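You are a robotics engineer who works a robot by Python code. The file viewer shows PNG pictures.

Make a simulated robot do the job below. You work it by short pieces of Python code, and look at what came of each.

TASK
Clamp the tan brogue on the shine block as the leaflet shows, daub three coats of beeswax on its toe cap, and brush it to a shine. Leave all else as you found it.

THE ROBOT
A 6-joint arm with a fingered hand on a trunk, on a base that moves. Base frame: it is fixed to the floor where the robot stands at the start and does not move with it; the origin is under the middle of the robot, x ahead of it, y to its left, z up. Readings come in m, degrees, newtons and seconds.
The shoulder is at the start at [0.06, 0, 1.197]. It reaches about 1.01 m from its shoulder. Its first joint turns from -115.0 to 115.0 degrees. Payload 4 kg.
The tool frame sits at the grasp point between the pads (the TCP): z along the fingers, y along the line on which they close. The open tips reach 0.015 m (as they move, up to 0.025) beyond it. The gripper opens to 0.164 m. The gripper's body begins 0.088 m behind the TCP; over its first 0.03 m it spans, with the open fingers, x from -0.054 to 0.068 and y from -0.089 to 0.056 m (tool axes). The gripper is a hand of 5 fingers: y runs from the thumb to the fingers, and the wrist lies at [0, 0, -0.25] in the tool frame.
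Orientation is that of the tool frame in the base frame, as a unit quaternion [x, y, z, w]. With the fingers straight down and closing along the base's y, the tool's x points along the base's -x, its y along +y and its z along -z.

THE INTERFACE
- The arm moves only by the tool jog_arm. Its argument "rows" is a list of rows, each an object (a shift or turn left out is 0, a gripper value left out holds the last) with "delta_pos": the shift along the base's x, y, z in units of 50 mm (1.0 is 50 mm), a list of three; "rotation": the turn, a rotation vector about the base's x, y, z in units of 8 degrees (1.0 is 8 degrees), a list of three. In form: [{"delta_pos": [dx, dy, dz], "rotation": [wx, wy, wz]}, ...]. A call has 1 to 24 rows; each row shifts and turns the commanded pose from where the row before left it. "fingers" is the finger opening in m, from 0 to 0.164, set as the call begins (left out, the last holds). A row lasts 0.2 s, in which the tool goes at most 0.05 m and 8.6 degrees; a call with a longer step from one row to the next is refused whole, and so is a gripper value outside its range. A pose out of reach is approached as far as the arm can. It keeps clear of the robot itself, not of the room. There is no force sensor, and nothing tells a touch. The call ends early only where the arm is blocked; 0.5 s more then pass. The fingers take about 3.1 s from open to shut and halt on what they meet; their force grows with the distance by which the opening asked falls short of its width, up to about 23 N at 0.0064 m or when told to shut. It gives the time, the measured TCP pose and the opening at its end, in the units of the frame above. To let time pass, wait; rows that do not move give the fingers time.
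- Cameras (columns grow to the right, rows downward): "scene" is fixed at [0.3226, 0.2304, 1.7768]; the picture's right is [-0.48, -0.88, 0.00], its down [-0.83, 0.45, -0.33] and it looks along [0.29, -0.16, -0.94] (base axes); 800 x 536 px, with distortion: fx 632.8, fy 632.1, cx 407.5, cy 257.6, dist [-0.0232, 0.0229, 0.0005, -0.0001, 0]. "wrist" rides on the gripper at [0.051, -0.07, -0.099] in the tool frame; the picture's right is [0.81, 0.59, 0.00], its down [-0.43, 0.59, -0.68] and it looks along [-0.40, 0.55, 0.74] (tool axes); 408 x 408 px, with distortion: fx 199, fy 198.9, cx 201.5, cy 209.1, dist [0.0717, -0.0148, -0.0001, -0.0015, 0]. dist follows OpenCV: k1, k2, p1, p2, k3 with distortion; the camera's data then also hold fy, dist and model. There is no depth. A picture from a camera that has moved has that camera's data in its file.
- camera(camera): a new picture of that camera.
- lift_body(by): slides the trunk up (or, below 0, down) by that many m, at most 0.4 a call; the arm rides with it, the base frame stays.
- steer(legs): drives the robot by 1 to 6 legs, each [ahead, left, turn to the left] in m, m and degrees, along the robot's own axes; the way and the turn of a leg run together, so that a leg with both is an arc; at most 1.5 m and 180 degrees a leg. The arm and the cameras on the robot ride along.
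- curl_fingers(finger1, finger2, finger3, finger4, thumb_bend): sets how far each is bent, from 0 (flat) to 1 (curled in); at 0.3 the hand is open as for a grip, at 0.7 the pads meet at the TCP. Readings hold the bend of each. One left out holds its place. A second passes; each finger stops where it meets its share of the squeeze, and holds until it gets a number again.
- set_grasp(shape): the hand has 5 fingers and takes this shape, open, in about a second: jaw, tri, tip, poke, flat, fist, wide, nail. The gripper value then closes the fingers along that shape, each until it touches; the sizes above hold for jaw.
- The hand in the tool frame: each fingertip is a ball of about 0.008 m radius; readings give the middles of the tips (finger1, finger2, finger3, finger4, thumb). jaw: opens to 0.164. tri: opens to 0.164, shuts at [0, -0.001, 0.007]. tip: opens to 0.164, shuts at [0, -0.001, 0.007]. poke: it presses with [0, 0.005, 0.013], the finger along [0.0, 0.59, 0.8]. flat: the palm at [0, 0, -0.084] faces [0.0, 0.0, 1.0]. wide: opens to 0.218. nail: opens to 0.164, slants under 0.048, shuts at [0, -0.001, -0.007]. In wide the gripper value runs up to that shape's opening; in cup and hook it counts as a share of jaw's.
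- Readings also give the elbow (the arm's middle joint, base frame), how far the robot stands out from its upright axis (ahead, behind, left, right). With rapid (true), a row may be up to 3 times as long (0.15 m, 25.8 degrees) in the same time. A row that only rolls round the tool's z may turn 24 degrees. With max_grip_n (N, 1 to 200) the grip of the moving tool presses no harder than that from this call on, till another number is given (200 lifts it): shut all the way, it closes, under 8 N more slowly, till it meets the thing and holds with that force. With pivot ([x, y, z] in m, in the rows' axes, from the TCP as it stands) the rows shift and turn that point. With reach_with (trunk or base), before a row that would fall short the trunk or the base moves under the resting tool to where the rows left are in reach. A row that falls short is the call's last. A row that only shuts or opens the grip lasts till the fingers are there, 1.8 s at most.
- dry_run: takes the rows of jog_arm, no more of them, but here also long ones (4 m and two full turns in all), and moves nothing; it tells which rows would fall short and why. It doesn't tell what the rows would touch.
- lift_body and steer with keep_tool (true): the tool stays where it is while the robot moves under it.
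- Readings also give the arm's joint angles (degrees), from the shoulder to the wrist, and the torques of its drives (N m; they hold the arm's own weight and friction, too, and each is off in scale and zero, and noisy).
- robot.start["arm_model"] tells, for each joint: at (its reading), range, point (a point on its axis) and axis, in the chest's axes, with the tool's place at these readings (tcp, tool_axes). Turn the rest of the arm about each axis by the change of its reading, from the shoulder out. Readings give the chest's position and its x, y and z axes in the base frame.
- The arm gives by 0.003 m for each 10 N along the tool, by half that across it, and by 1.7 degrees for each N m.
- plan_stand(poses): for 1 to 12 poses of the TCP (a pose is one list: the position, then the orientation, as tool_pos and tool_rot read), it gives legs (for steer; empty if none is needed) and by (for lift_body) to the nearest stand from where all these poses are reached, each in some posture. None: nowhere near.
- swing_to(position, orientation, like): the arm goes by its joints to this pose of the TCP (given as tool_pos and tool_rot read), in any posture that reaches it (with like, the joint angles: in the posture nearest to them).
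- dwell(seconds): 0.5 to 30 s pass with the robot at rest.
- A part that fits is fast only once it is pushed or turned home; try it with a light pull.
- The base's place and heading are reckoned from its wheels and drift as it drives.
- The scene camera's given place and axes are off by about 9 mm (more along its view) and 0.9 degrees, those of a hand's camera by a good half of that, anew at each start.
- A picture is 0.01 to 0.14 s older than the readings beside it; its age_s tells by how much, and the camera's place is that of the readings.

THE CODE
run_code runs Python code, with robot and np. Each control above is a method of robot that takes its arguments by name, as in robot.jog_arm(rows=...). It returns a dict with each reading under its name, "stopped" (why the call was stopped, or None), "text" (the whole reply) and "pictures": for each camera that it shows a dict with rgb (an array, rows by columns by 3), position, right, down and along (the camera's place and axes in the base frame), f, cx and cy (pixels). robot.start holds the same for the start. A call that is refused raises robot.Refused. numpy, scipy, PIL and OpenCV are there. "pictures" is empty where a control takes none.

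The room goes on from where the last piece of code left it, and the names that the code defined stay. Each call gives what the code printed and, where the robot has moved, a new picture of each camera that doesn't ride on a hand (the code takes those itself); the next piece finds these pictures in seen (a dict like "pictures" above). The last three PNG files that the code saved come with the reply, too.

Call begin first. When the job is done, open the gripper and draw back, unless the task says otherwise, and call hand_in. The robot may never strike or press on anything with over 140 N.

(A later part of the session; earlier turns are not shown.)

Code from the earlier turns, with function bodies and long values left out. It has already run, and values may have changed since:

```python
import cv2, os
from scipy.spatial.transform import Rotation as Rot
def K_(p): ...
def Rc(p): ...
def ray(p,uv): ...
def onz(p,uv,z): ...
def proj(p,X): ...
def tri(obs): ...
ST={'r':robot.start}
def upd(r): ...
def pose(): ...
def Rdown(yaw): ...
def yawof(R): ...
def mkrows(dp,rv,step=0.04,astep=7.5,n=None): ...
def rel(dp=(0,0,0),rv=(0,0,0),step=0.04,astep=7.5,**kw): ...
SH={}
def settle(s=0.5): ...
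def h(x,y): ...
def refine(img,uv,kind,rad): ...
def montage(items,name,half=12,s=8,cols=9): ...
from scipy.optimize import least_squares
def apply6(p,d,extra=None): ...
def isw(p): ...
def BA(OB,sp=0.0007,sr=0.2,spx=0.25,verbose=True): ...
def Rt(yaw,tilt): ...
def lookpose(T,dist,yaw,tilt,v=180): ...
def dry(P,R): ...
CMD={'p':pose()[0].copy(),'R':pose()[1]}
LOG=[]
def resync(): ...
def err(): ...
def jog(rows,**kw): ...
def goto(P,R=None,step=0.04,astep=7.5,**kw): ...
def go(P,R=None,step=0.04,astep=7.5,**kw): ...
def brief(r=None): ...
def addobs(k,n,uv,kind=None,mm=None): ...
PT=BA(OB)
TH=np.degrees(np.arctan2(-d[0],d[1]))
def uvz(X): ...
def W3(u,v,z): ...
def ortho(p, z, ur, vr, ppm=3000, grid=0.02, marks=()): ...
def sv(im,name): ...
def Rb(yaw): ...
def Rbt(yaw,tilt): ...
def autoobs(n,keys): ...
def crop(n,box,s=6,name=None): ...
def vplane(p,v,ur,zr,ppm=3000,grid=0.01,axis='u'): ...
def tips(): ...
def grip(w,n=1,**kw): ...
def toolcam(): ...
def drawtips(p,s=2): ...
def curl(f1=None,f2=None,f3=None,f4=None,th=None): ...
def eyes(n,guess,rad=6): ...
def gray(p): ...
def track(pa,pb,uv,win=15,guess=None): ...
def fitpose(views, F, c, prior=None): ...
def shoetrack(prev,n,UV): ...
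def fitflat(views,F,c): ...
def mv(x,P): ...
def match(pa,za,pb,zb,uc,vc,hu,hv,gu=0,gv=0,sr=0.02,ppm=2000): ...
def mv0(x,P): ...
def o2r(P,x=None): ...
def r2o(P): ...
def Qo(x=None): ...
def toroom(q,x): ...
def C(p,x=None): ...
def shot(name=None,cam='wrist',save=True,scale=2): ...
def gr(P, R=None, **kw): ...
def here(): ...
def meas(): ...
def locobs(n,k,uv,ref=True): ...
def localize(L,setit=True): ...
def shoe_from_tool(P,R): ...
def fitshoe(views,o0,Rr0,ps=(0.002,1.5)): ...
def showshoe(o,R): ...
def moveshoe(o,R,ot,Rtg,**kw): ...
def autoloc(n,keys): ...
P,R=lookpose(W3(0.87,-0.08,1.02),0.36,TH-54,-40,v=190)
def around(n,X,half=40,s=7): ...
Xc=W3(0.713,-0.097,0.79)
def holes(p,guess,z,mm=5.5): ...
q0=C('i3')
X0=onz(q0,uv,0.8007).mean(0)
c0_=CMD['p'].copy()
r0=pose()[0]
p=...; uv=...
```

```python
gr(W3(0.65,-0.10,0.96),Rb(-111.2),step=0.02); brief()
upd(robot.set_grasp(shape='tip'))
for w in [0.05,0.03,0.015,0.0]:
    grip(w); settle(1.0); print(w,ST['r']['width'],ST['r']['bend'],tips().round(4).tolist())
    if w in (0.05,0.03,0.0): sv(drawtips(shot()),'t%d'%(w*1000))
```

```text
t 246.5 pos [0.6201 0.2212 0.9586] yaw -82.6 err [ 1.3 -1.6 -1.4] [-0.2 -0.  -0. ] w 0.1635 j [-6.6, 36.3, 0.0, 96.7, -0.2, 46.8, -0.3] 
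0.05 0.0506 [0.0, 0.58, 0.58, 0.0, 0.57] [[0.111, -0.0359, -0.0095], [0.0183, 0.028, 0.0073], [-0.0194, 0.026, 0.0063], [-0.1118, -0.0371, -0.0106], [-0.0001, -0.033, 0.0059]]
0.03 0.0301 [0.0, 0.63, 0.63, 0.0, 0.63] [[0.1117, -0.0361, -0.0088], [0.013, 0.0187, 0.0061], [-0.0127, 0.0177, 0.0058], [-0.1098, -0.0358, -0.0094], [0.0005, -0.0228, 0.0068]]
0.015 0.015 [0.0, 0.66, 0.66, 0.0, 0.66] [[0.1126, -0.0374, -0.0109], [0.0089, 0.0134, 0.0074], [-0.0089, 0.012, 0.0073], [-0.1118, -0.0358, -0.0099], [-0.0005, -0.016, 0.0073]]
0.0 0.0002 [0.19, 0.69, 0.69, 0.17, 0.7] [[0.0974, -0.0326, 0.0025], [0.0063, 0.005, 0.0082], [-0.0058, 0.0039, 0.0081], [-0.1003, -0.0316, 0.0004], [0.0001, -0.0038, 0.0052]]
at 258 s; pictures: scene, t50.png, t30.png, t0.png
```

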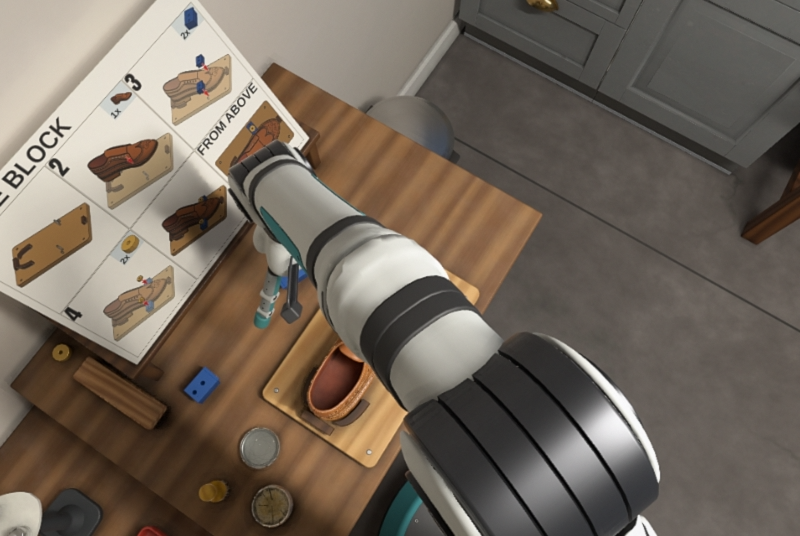

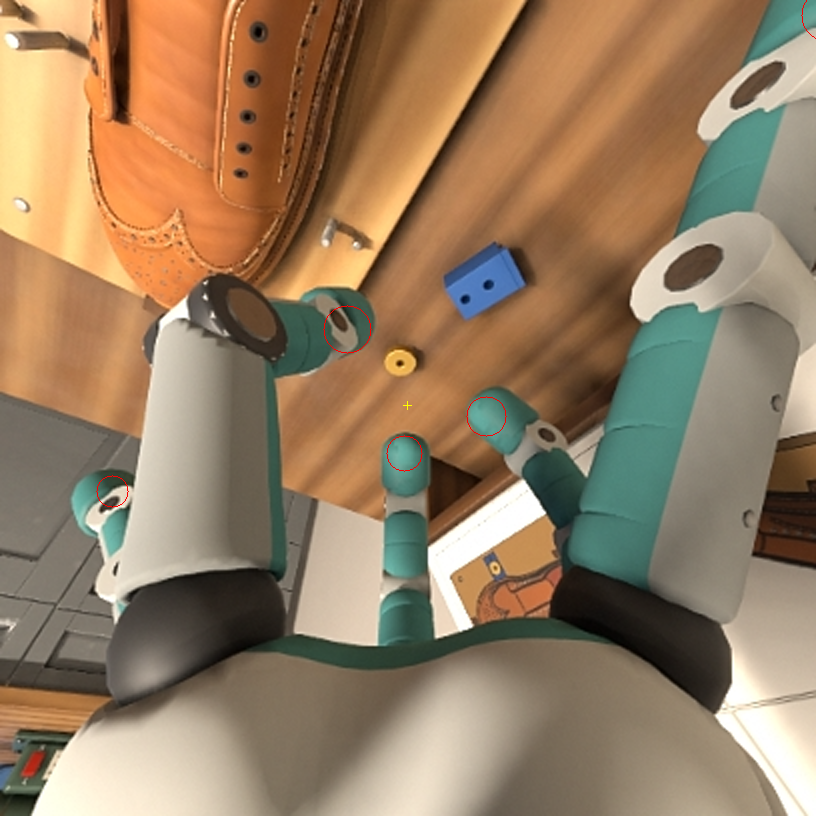

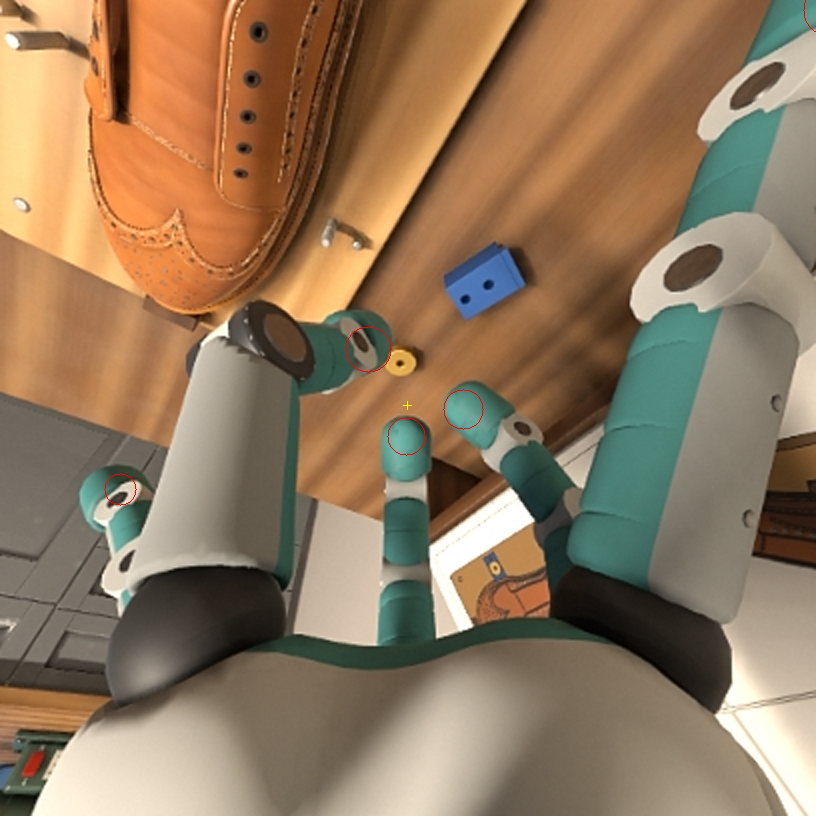

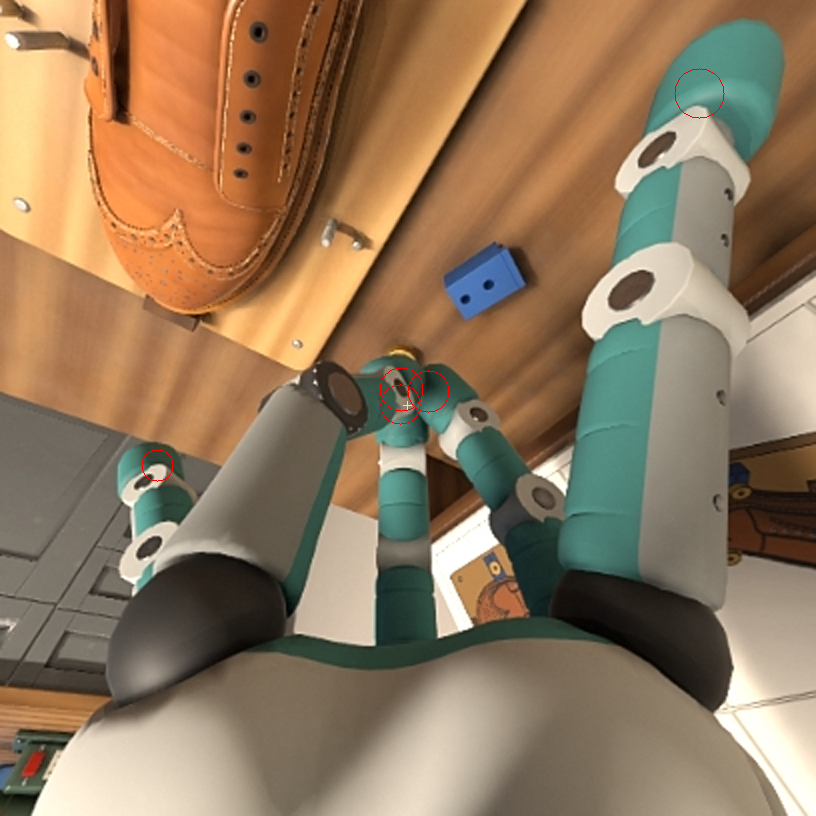

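```python
tc=toolcam()
def onplane(cam,uv,n,d):
    r=ray(cam,uv)[0]; o=cam['position']; return o+r*((d-o@n)/(r@n))
for nm,uv in {'k50':(250,316),'d50':(340,320),'k30':(285,339),'d30':(361,342),'kopen':(177,276),'dopen':(184,156)}.items(): print(nm,onplane(tc,h(*uv),np.array([1.,0,0]),0.0115 if nm[0]=='k' else 0.0095))
a=np.radians(-18); n=np.array([np.sin(a),-np.cos(a),0]); 
for nm,uv in {'f1k':(693,267),'f1d':(757,85)}.items():
    X=onplane(tc,h(*uv),n,0.0115 if nm[-1]=='k' else 0.0095); print(nm,X,X@np.array([np.cos(a),np.sin(a),0]))
curl(f1=0,f4=0); settle(); print(ST['r']['shape'],ST['r']['width'],ST['r']['bend'],tips().round(4).tolist())
upd(robot.set_grasp(shape='tip')); grip(0.048); settle(); print(ST['r']['width'],ST['r']['bend'],tips().round(4).tolist())
```

```text
k50 [ 0.0115 -0.0638 -0.0442]
d50 [ 0.0095 -0.0437 -0.0138]
k30 [ 0.0115 -0.0566 -0.0419]
d30 [ 0.0095 -0.0353 -0.0133]
kopen [ 0.0115 -0.075  -0.0495]
dopen [ 0.0095 -0.0866 -0.0161]
f1k [ 0.0715 -0.0353 -0.0529] 0.07893724833773351
f1d [ 0.0927 -0.0401 -0.0264] 0.10053052697984474
fingers 0.0911 [0.15, 0.69, 0.69, 0.08, 0.7] [[0.1015, -0.0321, -0.0018], [0.0063, 0.005, 0.0082], [-0.0058, 0.0039, 0.0081], [-0.1101, -0.0355, -0.0097], [0.0001, -0.0038, 0.0052]]
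0.0484 [0.0, 0.58, 0.58, 0.0, 0.58] [[0.1108, -0.0362, -0.009], [0.0188, 0.0266, 0.0072], [-0.0194, 0.0264, 0.0074], [-0.1134, -0.0381, -0.0104], [0.0001, -0.0319, 0.0053]]
at 264 s; pictures: scene
```

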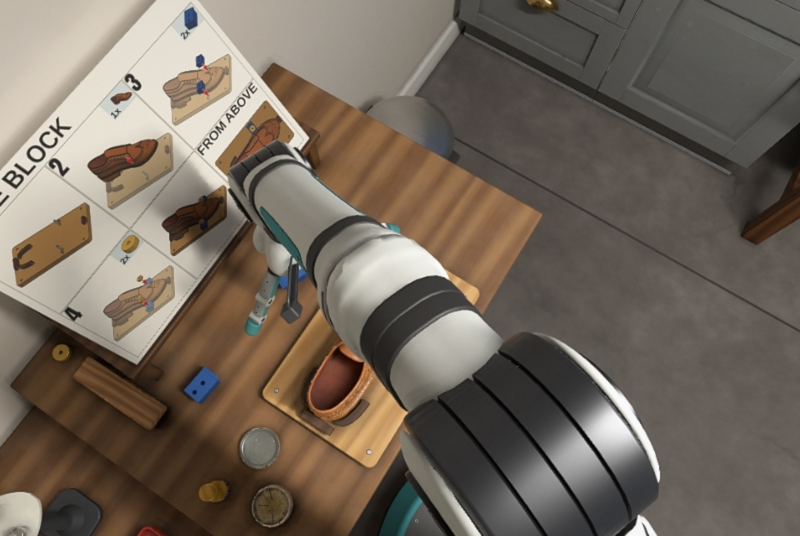

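```python
def clamp_obs(n,ga=None,z=0.8007,XA=None):
    q=C(n); uv=holes(n,proj(q,XA) if ga is None else ga,z); X=onz(q,uv,z); d=uvz(X[1]-X[0])
    return uv,X,np.degrees(np.arctan2(d[1],d[0]))
XA=np.array([PT['c1a'],PT['c1b']]); d=(XA[1]-XA[0]); d/=np.linalg.norm(d); Gc=XA[1]-0.006*d; Gc[2]=0.800
gr(Gc+W3(-0.012,0,0.06),Rb(-111.2),step=0.015); gr(Gc+[0,0,0.028],step=0.008); brief(); shot('j1')
uv,X,ang=clamp_obs('j1',XA=XA); print(uvz(X),ang, 'in tool',Rot.from_quat(SH['j1']['tool_rot']).inv().apply(X-SH['j1']['tool_pos']))
```

```text
t 269.1 pos [0.6745 0.25   0.8253] yaw -82.6 err [ 1.8 -2.4 -2.7] [-0.2 -0.  -0. ] w 0.0484 j [-8.7, 58.0, 0.0, 79.8, -0.2, 42.1, 1.8] 
[[ 0.7065 -0.1097  0.8007]
 [ 0.7129 -0.093   0.8007]] 69.0456504001407 in tool [[-0.0095 -0.0023  0.0246]
 [ 0.0083 -0.0023  0.0246]]
at 269 s; pictures: scene, j1.png
```

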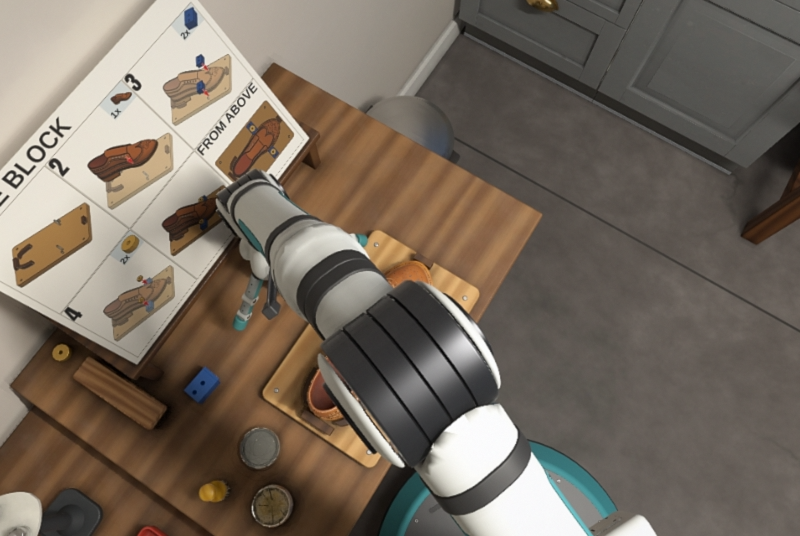

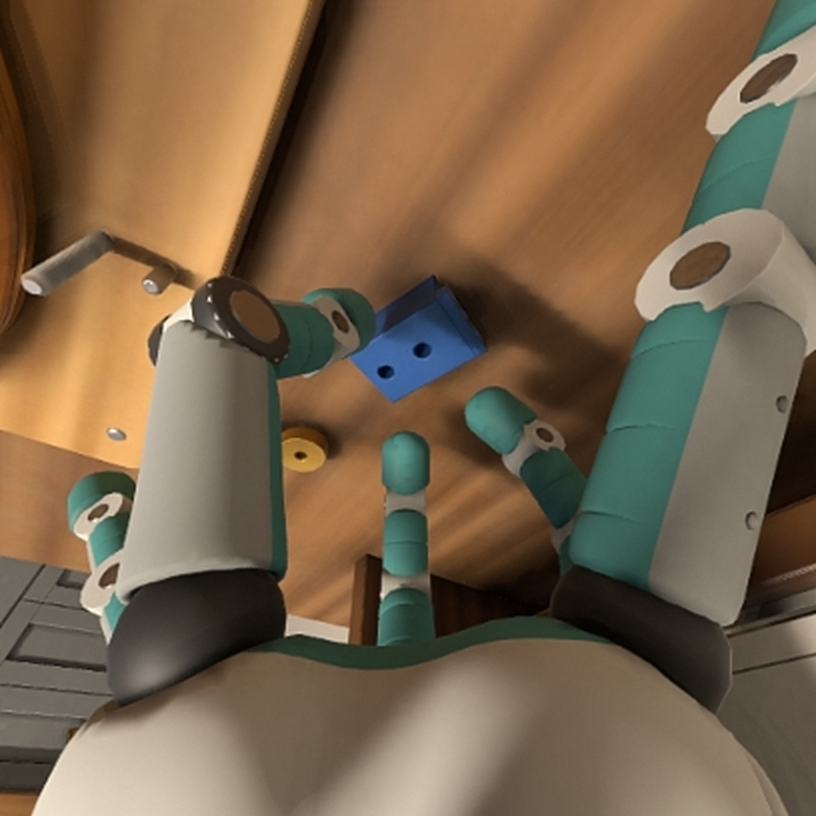

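```python
print(np.round(np.array(LOG[-12:]),1))
def recenter(n=8):
    m=np.mean(LOG[-n:],0); CMD['p']=CMD['p']+m[:3]/1000; CMD['R']=Rot.from_rotvec(m[3:],degrees=True)*CMD['R']
    for i in range(len(LOG)): LOG[i]=LOG[i]-m
    print('recenter',m.round(2))
recenter(8)
P,R=here(); gr(P+np.array([0,0,0.802-P[2]])+0.002*d,step=0.006); brief(); shot('j2',save=False)
uv,X,ang=clamp_obs('j2',XA=XA); print(uvz(X),ang,uv)
grip(0.0,max_grip_n=8); settle(1.0); print(ST['r']['width'],ST['r']['bend'],tips().round(4).tolist()); shot('j3')
uv3,X,ang=clamp_obs('j3',ga=uv); print(uvz(X),ang,uv3)
rel((0,0,0.012),step=0.004); settle(); shot('j4'); print(holes('j4',uv3,0.812)-uv3,ST['r']['bend'],tips().round(4).tolist())
```

```text
[[-1.9 -1.4  1.3 -0.   0.   0.2]
 [-0.4 -1.1  0.3 -0.2  0.1  0.1]
 [ 0.5 -1.6 -0.9  0.  -0.  -0.2]
 [-3.  -3.2  1.1 -0.1 -0.1 -0.1]
 [-0.3  0.2 -0.4 -0.1 -0.1 -0.1]
 [ 1.5 -0.9 -0.  -0.  -0.  -0. ]
 [ 0.7 -3.1 -2.7 -0.  -0.  -0. ]
 [-0.7 -1.8  0.9 -0.2  0.1 -0.1]
 [ 1.7 -2.6 -1.5 -0.   0.1 -0.2]
 [ 1.3 -1.6 -1.4 -0.2 -0.  -0. ]
 [ 0.9 -1.6 -2.2 -0.2 -0.  -0. ]
 [ 1.8 -2.4 -2.7 -0.2 -0.  -0. ]]
recenter [ 0.87 -1.73 -1.25 -0.11  0.01 -0.06]
t 271.0 pos [0.6742 0.2513 0.8021] yaw -82.6 err [ 0.9 -1.4  0.1] [-0.1 -0.   0. ] w 0.0484 j [-8.8, 60.7, 0.0, 78.7, -0.2, 40.5, 2.0] 
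[[ 0.7066 -0.1118  0.8007]
 [ 0.7131 -0.0952  0.8007]] 68.72608409695047 [[189.9577 206.8628]
 [210.1815 195.9083]]
0.0328 [0.17, 0.63, 0.63, 0.21, 0.62] [[0.1006, -0.0334, 0.0002], [0.0128, 0.0194, 0.0055], [-0.0136, 0.0191, 0.0062], [-0.0959, -0.0307, 0.0019], [-0.0003, -0.0235, 0.0061]]
[[ 0.7058 -0.1125  0.8007]
 [ 0.7126 -0.0954  0.8007]] 68.19930964193007 [[187.6831 205.8441]
 [208.3262 194.9359]]
[[ 0.1141 -0.1733]
 [-0.0127 -0.5041]] [0.26, 0.63, 0.63, 0.27, 0.62] [[0.0898, -0.029, 0.004], [0.0142, 0.0189, 0.0055], [-0.0129, 0.0179, 0.0058], [-0.0889, -0.0287, 0.0051], [-0.0003, -0.0235, 0.0061]]
at 275 s; pictures: scene, j3.png, j4.png
```

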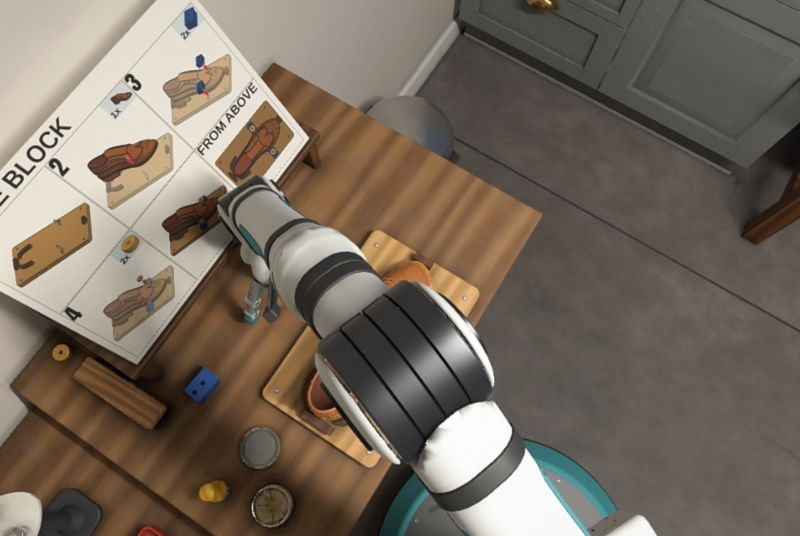

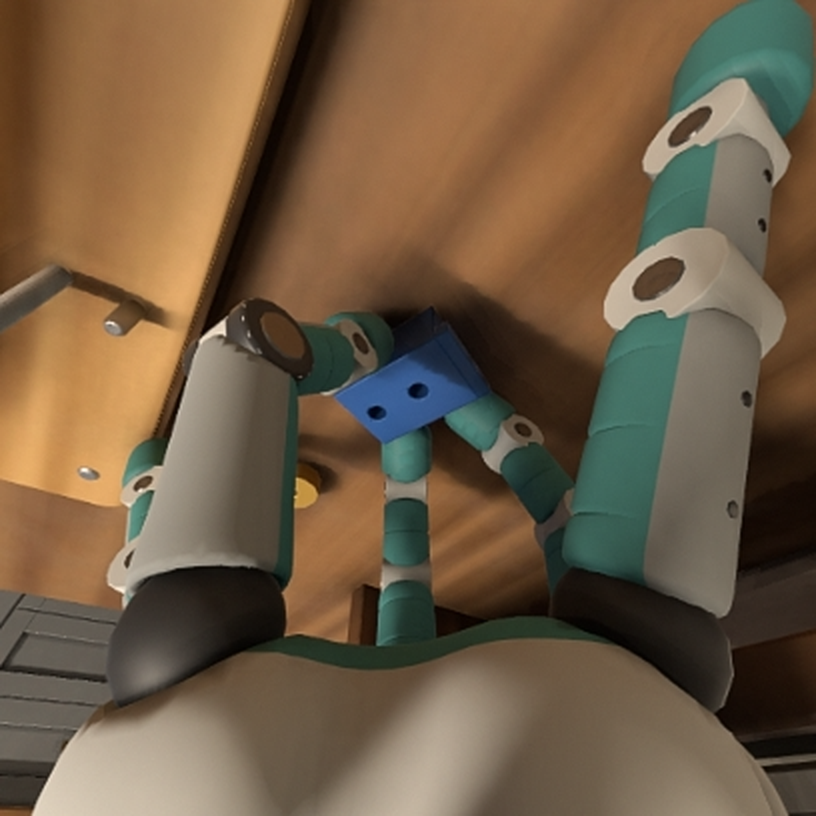

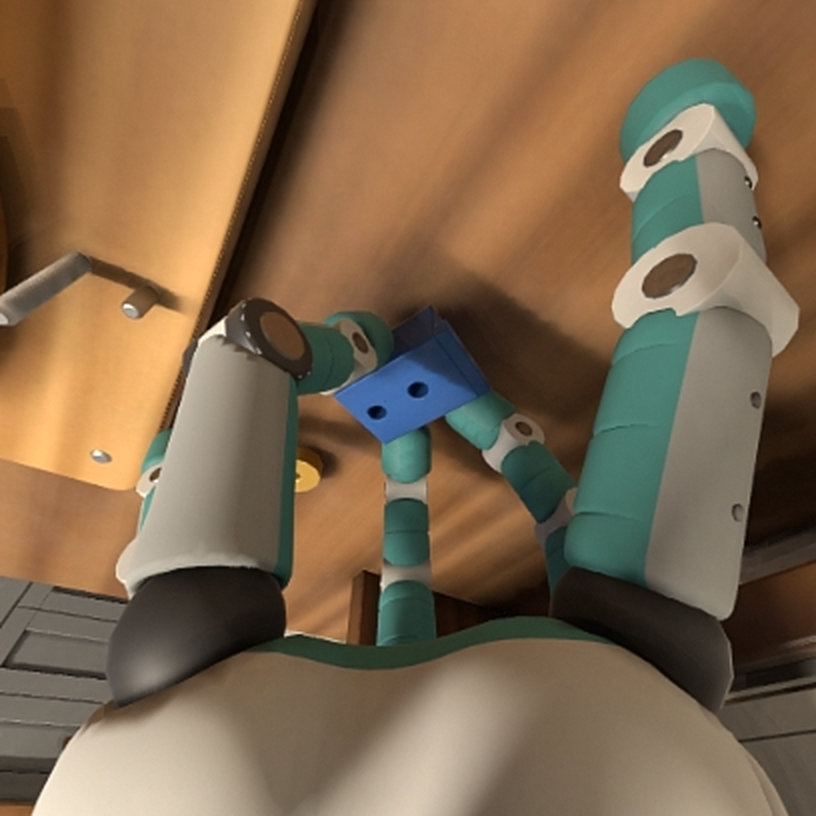

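```python
curl(f1=0,f4=0); print(ST['r']['bend'],tips().round(4).tolist())
for i in range(3):
    settle(1.0); print(ST['r']['bend'],tips().round(4).tolist())
shot('j5'); print(holes('j5',uv3,0.812)-uv3)
```

```text
[0.18, 0.63, 0.63, 0.18, 0.62] [[0.1002, -0.0322, -0.0013], [0.0142, 0.0189, 0.0055], [-0.0129, 0.0179, 0.0058], [-0.1003, -0.0327, -0.0013], [-0.0003, -0.0235, 0.0061]]
[0.17, 0.63, 0.63, 0.17, 0.62] [[0.1003, -0.033, -0.0018], [0.0142, 0.0189, 0.0055], [-0.0129, 0.0179, 0.0058], [-0.1012, -0.0329, -0.0029], [-0.0003, -0.0235, 0.0061]]
[0.17, 0.63, 0.63, 0.17, 0.62] [[0.1003, -0.033, -0.0018], [0.0142, 0.0189, 0.0055], [-0.0129, 0.0179, 0.0058], [-0.1012, -0.0329, -0.0029], [-0.0003, -0.0235, 0.0061]]
[0.17, 0.63, 0.63, 0.17, 0.62] [[0.1003, -0.033, -0.0018], [0.0142, 0.0189, 0.0055], [-0.0129, 0.0179, 0.0058], [-0.1012, -0.0329, -0.0029], [-0.0003, -0.0235, 0.0061]]
[[ 0.122  -0.1678]
 [-0.0206 -0.5079]]
at 279 s; pictures: scene, j5.png
```

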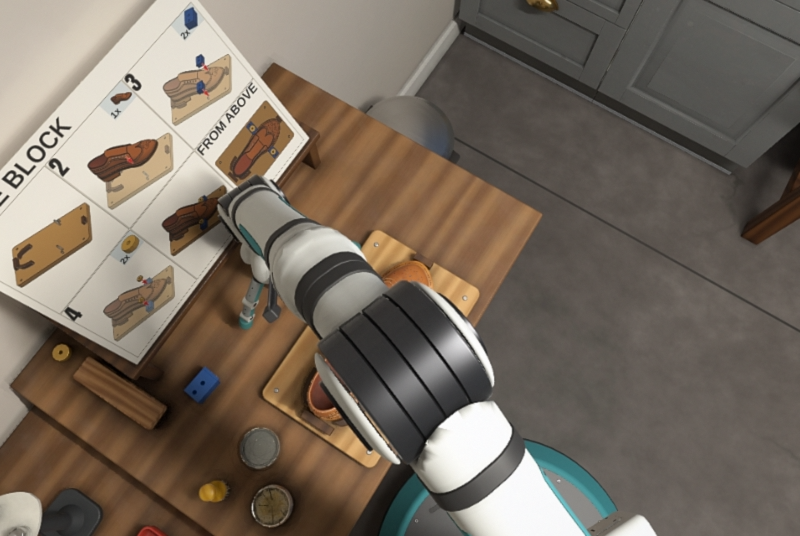

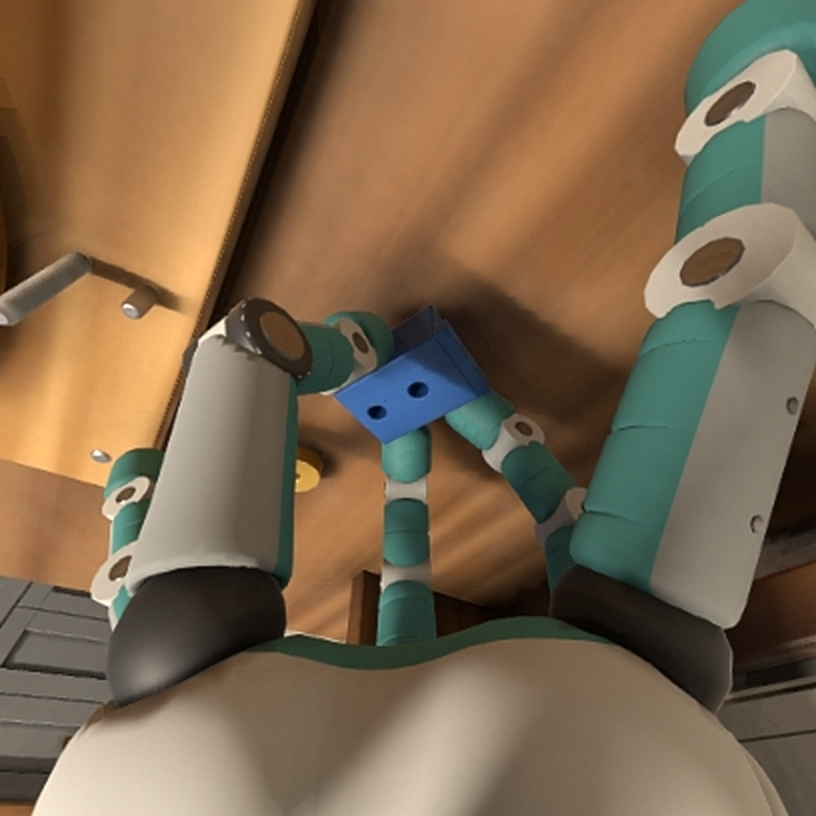

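```python
for i in range(2):
    curl(f1=0,f4=0); print(ST['r']['bend'],tips().round(4).tolist())
shot('j6',save=False); print(holes('j6',uv3,0.812)-uv3)
P,R=here(); gr(W3(0.700,-0.045,P[2]),Rb(-90),step=0.015,astep=5); rel((0,0,-0.012),step=0.003); settle(); brief(); shot('j7',save=False); print(holes('j7',uv3,0.812)-uv3,ST['r']['bend'])
grip(0.046,max_grip_n=8); settle(); print(ST['r']['shape'],ST['r']['bend'],tips().round(4).tolist()); shot('j8')
```

```text
[0.11, 0.63, 0.63, 0.08, 0.62] [[0.1066, -0.0351, -0.0066], [0.0142, 0.0189, 0.0055], [-0.0129, 0.0179, 0.0058], [-0.1095, -0.036, -0.0084], [-0.0003, -0.0235, 0.0061]]
[0.06, 0.63, 0.63, 0.01, 0.62] [[0.1107, -0.0355, -0.0097], [0.0142, 0.0189, 0.0055], [-0.0129, 0.0179, 0.0058], [-0.1106, -0.0361, -0.0114], [-0.0003, -0.0235, 0.0061]]
[[ 0.1027 -0.1737]
 [-0.0243 -0.5112]]
t 284.7 pos [0.6363 0.2948 0.8027] yaw -61.4 err [-0.1 -0.2  0.7] [-0.3  0.  -0. ] w 0.0979 j [-13.5, 57.3, 0.0, 85.8, -0.3, 36.7, -14.7] 
[[ 0.114  -0.2488]
 [ 0.597  -0.3741]] [0.06, 0.63, 0.63, 0.01, 0.62]
tip [0.0, 0.59, 0.59, 0.0, 0.59] [[0.1135, -0.0372, -0.0112], [0.0175, 0.0251, 0.0066], [-0.0182, 0.0238, 0.0062], [-0.1118, -0.0371, -0.0109], [-0.0003, -0.0321, 0.006]]
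at 287 s; pictures: scene, j8.png
```

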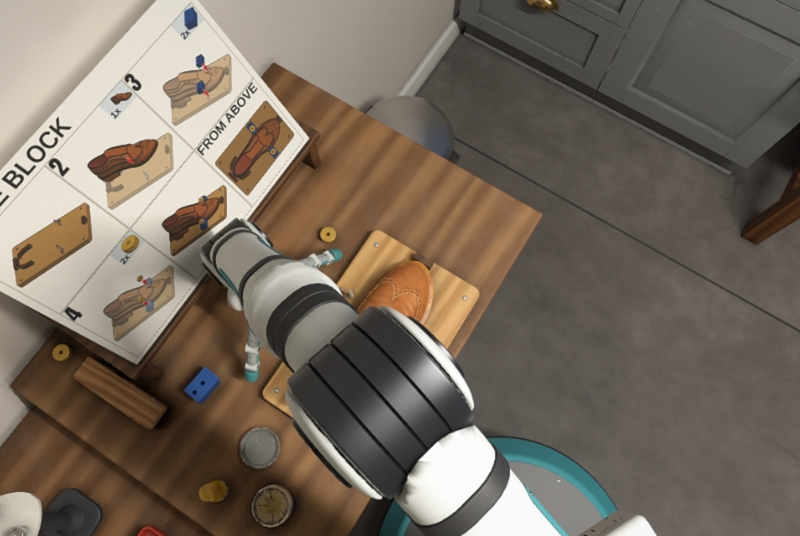

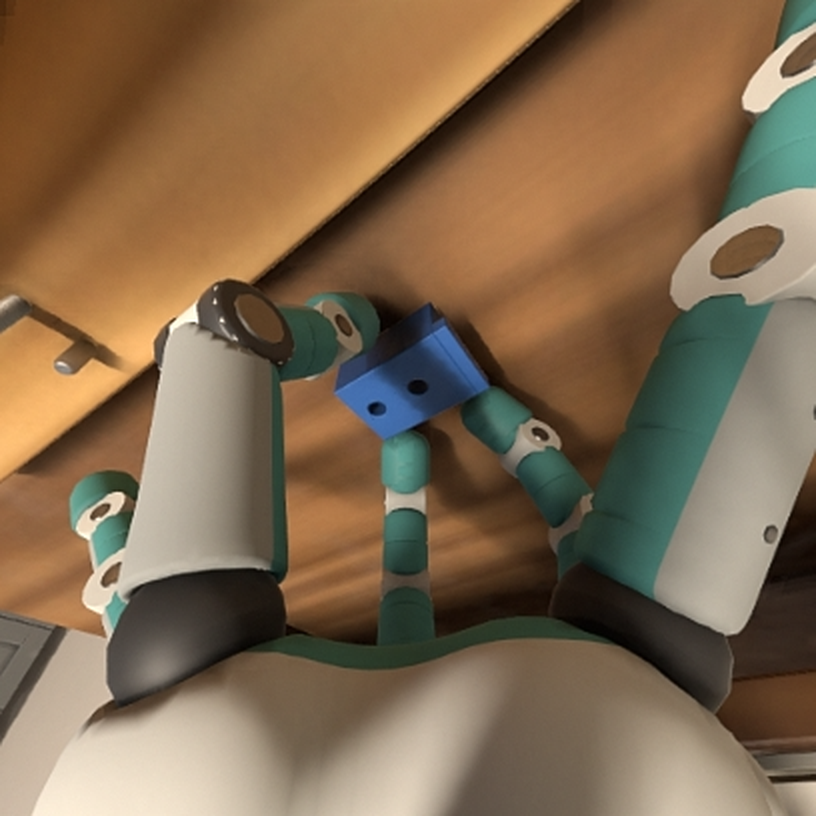

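```python
uv,X,ang=clamp_obs('j8',ga=[h(377,408),h(417,387)]); print(uvz(X),ang,np.linalg.norm(X[1]-X[0]))
def tiltR(psi,t): return Rb(psi)*Rot.from_rotvec([0,t,0],degrees=True)
def clamp_grasp(X,R,back=0.008,dep=0.0065):
    d=X[1]-X[0]; d/=np.linalg.norm(d); c=X.mean(0)+d*0.009-back*d-np.array([0,0,dep])
    return c-R.apply([0,-0.002,0.006])
Rg=tiltR(ang-180,12); G=clamp_grasp(X,Rg); print(uvz(G),uvz(G+Rg.apply([-0.112,-0.036,-0.011])))
rel((0,0,0.012),step=0.004); gr(G+[0,0,0.012],Rg,step=0.004,astep=3); gr(G,Rg,step=0.003); brief(); shot('j9')
uv,X,ang=clamp_obs('j9',XA=X); print(uvz(X),ang,np.linalg.norm(X[1]-X[0]),ST['r']['bend'])
```

```text
[[ 0.697  -0.0569  0.8007]
 [ 0.6974 -0.0386  0.8007]] 88.59210160737499 0.018265649444632617
[ 0.6992 -0.0481  0.8001] [ 0.6605 -0.159   0.7875]
t 291.6 pos [0.6374 0.292  0.8009] yaw -62.8 err [0.2 0.  0.8] [ 0.2 -0.2  0. ] w 0.0464 j [-8.4, 59.8, 0.0, 81.9, 16.9, 43.1, -31.5] 
[[ 0.6971 -0.0564  0.8007]
 [ 0.697  -0.041   0.8007]] 90.45575826321863 0.015461006998131348 [0.0, 0.59, 0.59, 0.0, 0.59]
at 292 s; pictures: scene, j9.png
```

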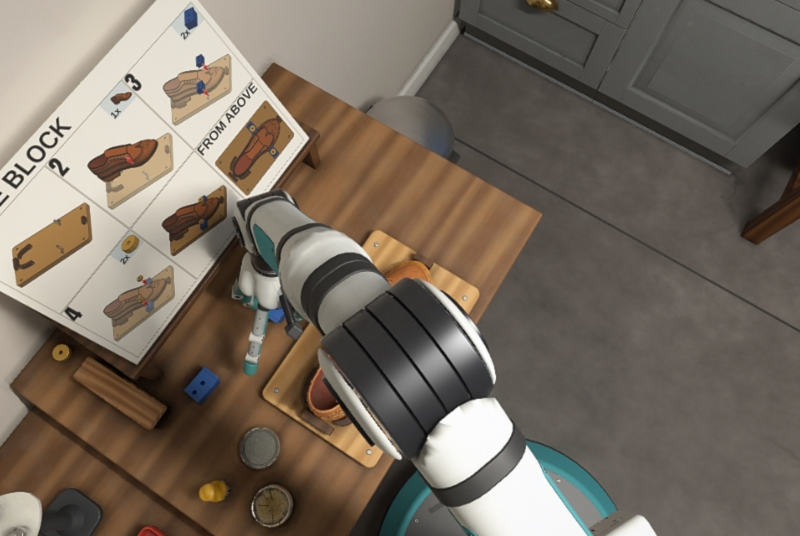

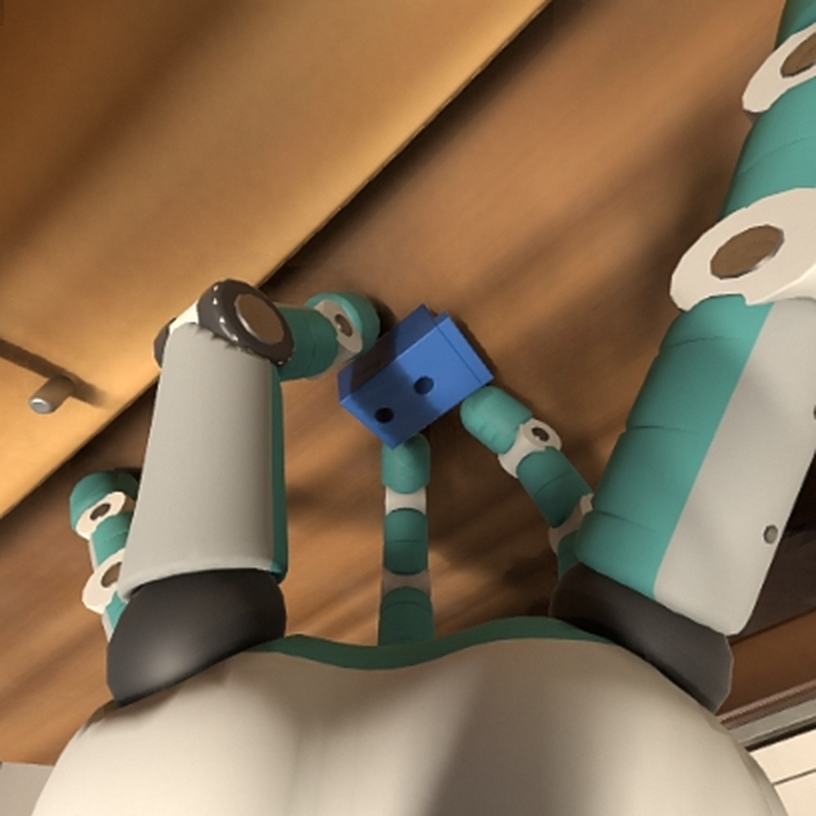

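```python
from scipy.ndimage import map_coordinates
CM=dict(xb=-0.026,xl=0.020,xf=0.0155,hw=0.015,H=0.022,r=0.0036,s=0.018)
def clamp_edges(m,camo):
    # returns points, tangents, labels in clamp frame; camo = camera in clamp frame
    P=[];T=[];Lb=[]
    def seg(a,b,n,l):
        a=np.array(a);b=np.array(b)
        for t in np.linspace(0.08,0.92,n): P.append(a+(b-a)*t);T.append(b-a);Lb.append(l)
    xb,xl,xf,hw,H=m['xb'],m['xl'],m['xf'],m['hw'],m['H']
    seg((xb,hw,0),(xl,hw,0),14,'s+');seg((xb,-hw,0),(xl,-hw,0),14,'s-');seg((xb,-hw,0),(xb,hw,0),10,'b');seg((xl,-hw,0),(xl,hw,0),10,'l')
    for cx in (0,-m['s']):
        for a in np.arange(0,360,22.5): 
            a=np.radians(a);P.append(np.array([cx+m['r']*np.cos(a),m['r']*np.sin(a),0]));T.append(np.array([-np.sin(a),np.cos(a),0]));Lb.append('h')
    sy=np.sign(camo[1])
    if abs(camo[1])>hw+0.01:
        seg((xb,sy*hw,-H),(xf,sy*hw,-H),12,'bot'); seg((xb,sy*hw,-H),(xb,sy*hw,0),5,'v'); seg((xf,sy*hw,-H),(xf,sy*hw,-H*0.5),4,'v')
    if camo[0]<xb-0.01: seg((xb,-hw,-H),(xb,hw,-H),10,'bot')
    return np.array(P),np.array(T),np.array(Lb)
def edge_search(rgb,uv,nrm,rng=2.5):
    im=np.log(rgb.astype(float)+12); s=np.arange(-rng-1,rng+1.01,0.25)
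    tg=np.c_[-nrm[:,1],nrm[:,0]]; prof=0
    for o in (-0.7,0,0.7):
        xy=uv[:,None,:]+o*tg[:,None,:]+s[None,:,None]*nrm[:,None,:]
        prof=prof+np.stack([map_coordinates(im[...,c],[xy[...,1],xy[...,0]],order=1,mode='nearest') for c in range(3)],-1)/3
    prof=np.exp(prof); g=(prof[:,6:]-prof[:,:-6]); g=np.linalg.norm(g,axis=-1)/ (prof.mean((1,2))[:,None]); sc=s[3:-3]
    k=np.argmax(g*np.exp(-0.5*(sc/(rng*1.2))**2),1); off=np.zeros(len(uv)); st=np.zeros(len(uv))
    for i,kk in enumerate(k):
        w=np.clip(g[i]-0.7*g[i,kk],0,None)*(np.abs(sc-sc[kk])<1.3); off[i]=(w*sc).sum()/max(w.sum(),1e-9); st[i]=g[i,kk]
    return off,st
def fingermask(rgb,uv):
    im=rgb.astype(float); teal=(im[...,1]>im[...,0]*1.35)&(im[...,1]>im[...,2]*0.9); grey=(np.abs(im[...,0]-im[...,2])<0.17*im.max(-1))&(im.max(-1)>70)
    m=cv2.morphologyEx((teal|grey).astype(np.uint8),cv2.MORPH_OPEN,np.ones((4,4),np.uint8)); m=cv2.dilate(m,np.ones((5,5),np.uint8))
    return m[np.clip(uv[:,1].round().astype(int),0,407),np.clip(uv[:,0].round().astype(int),0,407)]>0
def measure_edges(q,o,R,edgef,rng):
    P,T,Lb=edgef(R.inv().apply(q['position']-o)); X=R.apply(P)+o; uv=proj(q,X); t=proj(q,X+R.apply(T/np.linalg.norm(T,axis=1,keepdims=True))*1e-4)-uv; t/=np.linalg.norm(t,axis=1,keepdims=True); n=np.c_[-t[:,1],t[:,0]]
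    off,st=edge_search(q['rgb'],uv,n,rng); ok=(st>0.12)&~fingermask(q['rgb'],uv)
    return P,uv+off[:,None]*n,n,ok,Lb
def fit_obj(q,o,R,edgef,prior=(0.003,0.003,0.003,0.5,0.5,5),rngs=(3,2,1.5,1.2)):
    o0,R0=o.copy(),R; x=np.zeros(6); pr=np.r_[prior[:3],np.radians(prior[3:])]
    for rng in rngs:
        P,m,n,ok,Lb=measure_edges(q,o,R,edgef,rng)
        def f(x): return np.r_[(((proj(q,(Rot.from_rotvec(x[3:])*R0).apply(P[ok])+o0+x[:3])-m[ok])*n[ok]).sum(1))/0.4,x/pr]
        s=least_squares(f,x,x_scale=0.001,loss='soft_l1',f_scale=1); x=s.x; o=o0+x[:3]; R=Rot.from_rotvec(x[3:])*R0
    return o,R,np.median(np.abs(s.fun[:-6]))*0.4,ok.sum()
cedge=lambda c: clamp_edges(CM,c)
def Rz(a): return Rot.from_euler('z',a,degrees=True)
def angof(R): a=uvz(R.apply([1,0,0])); return np.degrees(np.arctan2(a[1],a[0]))
def overlay(q,o,R,edgef,half=45,s=6,extra=()):
    P,T,Lb=edgef(R.inv().apply(q['position']-o)); uv=proj(q,R.apply(P)+o); c=uv.mean(0).astype(int); box=(c[0]-half,c[1]-half,c[0]+half,c[1]+half)
    im=crop(q,box,s)
    for u in uv: cv2.circle(im,(int((u[0]-box[0]+.5)*s),int((u[1]-box[1]+.5)*s)),1,(255,255,0),-1)
    for X in extra:
        u=proj(q,X)[0]; cv2.drawMarker(im,(int((u[0]-box[0]+.5)*s),int((u[1]-box[1]+.5)*s)),(255,0,0),0,9,1)
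    return im
views={'i1':(PT['c1b'],68.8),'i2':(PT['c1b'],68.8),'i3':(PT['c1b'],68.8),'j1':(PT['c1b'],68.8),'j8':(W3(0.6974,-0.0386,0.8007),88.6),'j9':(W3(0.6974,-0.0386,0.8007),88.6)}
FP={}
for n,(o,a) in views.items(): FP[n]=fit_obj(C(n),o,Rz(a+TH),cedge,prior=(0.003,0.003,0.0007,0.2,0.2,5))
for rep in range(2):
    ms={n:measure_edges(C(n),FP[n][0],FP[n][1],cedge,1.5) for n in views}; ks=['xb','xl','xf','hw','H','r']
    def f(y):
        m=dict(CM); m.update(dict(zip(ks,y))); r=[]
        for n in views:
            o,R=FP[n][:2]; q=C(n); P=clamp_edges(m,R.inv().apply(q['position']-o))[0]; _,mm,nn,ok,_=ms[n]; r.append(((proj(q,R.apply(P)+o)-mm)*nn).sum(1)[ok])
        return np.concatenate(r)
    s=least_squares(f,[CM[k] for k in ks],x_scale=0.001,loss='soft_l1',f_scale=0.3); CM.update(dict(zip(ks,s.x))); print({k:round(v*1000,2) for k,v in CM.items()})
    for n in views: FP[n]=fit_obj(C(n),FP[n][0],FP[n][1],cedge,prior=(0.003,0.003,0.002,0.2,0.2,5))
for n in views: print(n,uvz(FP[n][0]),round(angof(FP[n][1]),2),FP[n][2:])
ims=[overlay(C(n),*FP[n][:2],cedge) for n in views]; sv(np.vstack([np.hstack(ims[:3]),np.hstack(ims[3:])]),'o')
```

```text
{'xb': np.float64(-26.1), 'xl': np.float64(20.28), 'xf': np.float64(15.68), 'hw': np.float64(14.9), 'H': np.float64(21.25), 'r': np.float64(3.38), 's': 18.0}
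{'xb': np.float64(-26.06), 'xl': np.float64(20.38), 'xf': np.float64(15.86), 'hw': np.float64(14.88), 'H': np.float64(21.07), 'r': np.float64(3.39), 's': 18.0}
i1 [ 0.7149 -0.0957  0.7996] 69.9 (np.float64(0.09194599666904743), np.int64(111))
i2 [ 0.7134 -0.0944  0.8008] 69.09 (np.float64(0.09136001027857982), np.int64(101))
i3 [ 0.7137 -0.0944  0.8022] 68.54 (np.float64(0.053788655504901486), np.int64(90))
j1 [ 0.7136 -0.0928  0.8006] 67.94 (np.float64(0.20035148051124466), np.int64(91))
j8 [ 0.6971 -0.0385  0.8012] 90.09 (np.float64(0.1384932498125644), np.int64(92))
j9 [ 0.6968 -0.0384  0.8012] 90.16 (np.float64(0.13664464525569783), np.int64(92))
at 292 s; pictures: o.png
```

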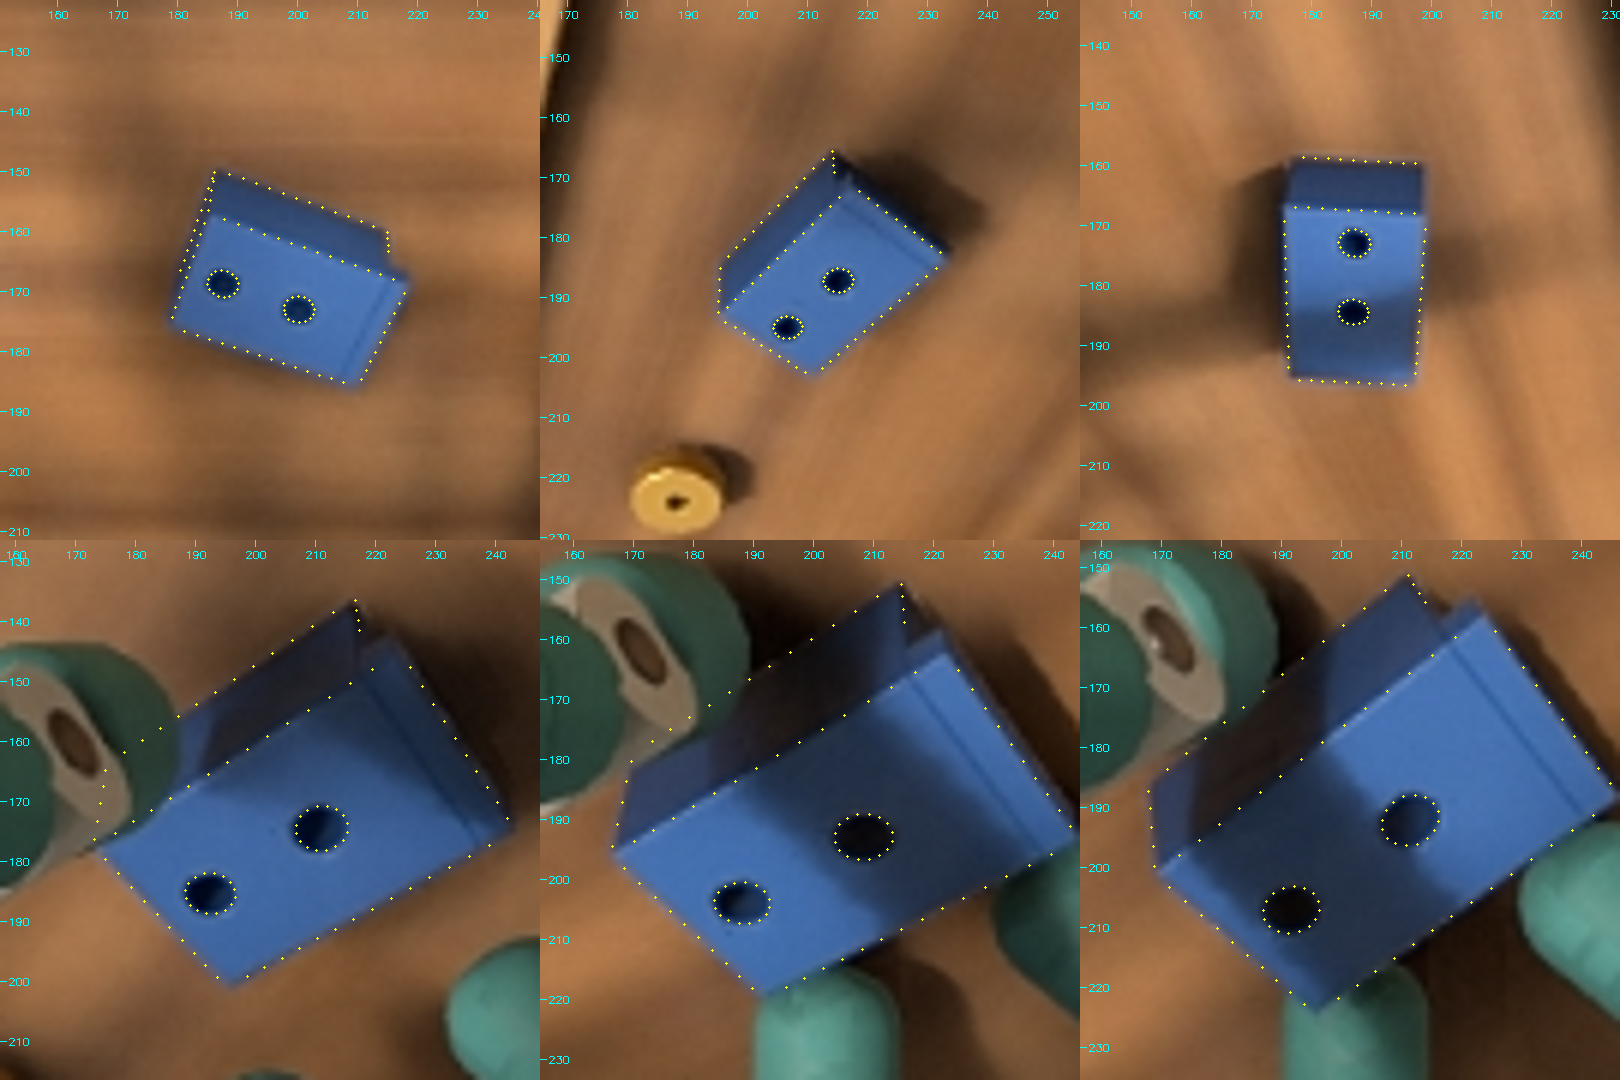

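```python
rel((0,0,0),(0,0,1.5)); rel(W3(-0.0003,0,0))
grip(0.027,max_grip_n=12); print(ST['r']['width'],ST['r']['bend'])
shot('k0',save=False); o,R,e,n=fit_obj(C('k0'),FP['j9'][0],FP['j9'][1],cedge,prior=(0.003,0.003,0.002,1,1,5)); print(uvz(o),angof(R),uvz(R.apply([0,0,1])),e,n)
rel((0,0,0.02),step=0.005); settle(); print(ST['r']['width'],ST['r']['bend'])
def flatten(n=4):
    for i in range(n):
        b=ST['r']['bend']
        if max(b[0],b[3])<=0.03: break
        curl(f1=0,f4=0)
    print('bend',ST['r']['bend'])
flatten()
def incam(q,o,R): Q=Rot.from_matrix(Rc(q)); return Q.inv().apply(o-q['position']),Q.inv()*R
def fromcam(q,h_): Q=Rot.from_matrix(Rc(q)); return Q.apply(h_[0])+q['position'],Q*h_[1]
HELD=incam(C('k0'),o,R)
shot('k1',save=False); q=C('k1'); o0,R0=fromcam(q,HELD); o,R,e,n=fit_obj(q,o0,R0,cedge,prior=(0.003,0.003,0.002,2,2,5)); print(uvz(o-o0)*1000,angof(R),uvz(R.apply([0,0,1])),e,n); HELD=incam(q,o,R)
sv(np.hstack([overlay(C('k0'),*fromcam(C('k0'),HELD),cedge,55),overlay(q,o,R,cedge,55)]),'o')
```

```text
0.0327 [0.13, 0.63, 0.63, 0.09, 0.62]
[ 0.698  -0.04    0.8011] 90.27208077509209 [-0.0129  0.0089  0.9999] 0.10594217461710237 78
0.0324 [0.27, 0.63, 0.63, 0.17, 0.62]
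bend [0.02, 0.63, 0.63, 0.0, 0.62]
[-0.9281  0.1348 -0.0164] 90.48486310728384 [-0.0314 -0.0108  0.9994] 0.10000070358534752 77
at 298 s; pictures: scene, o.png
```

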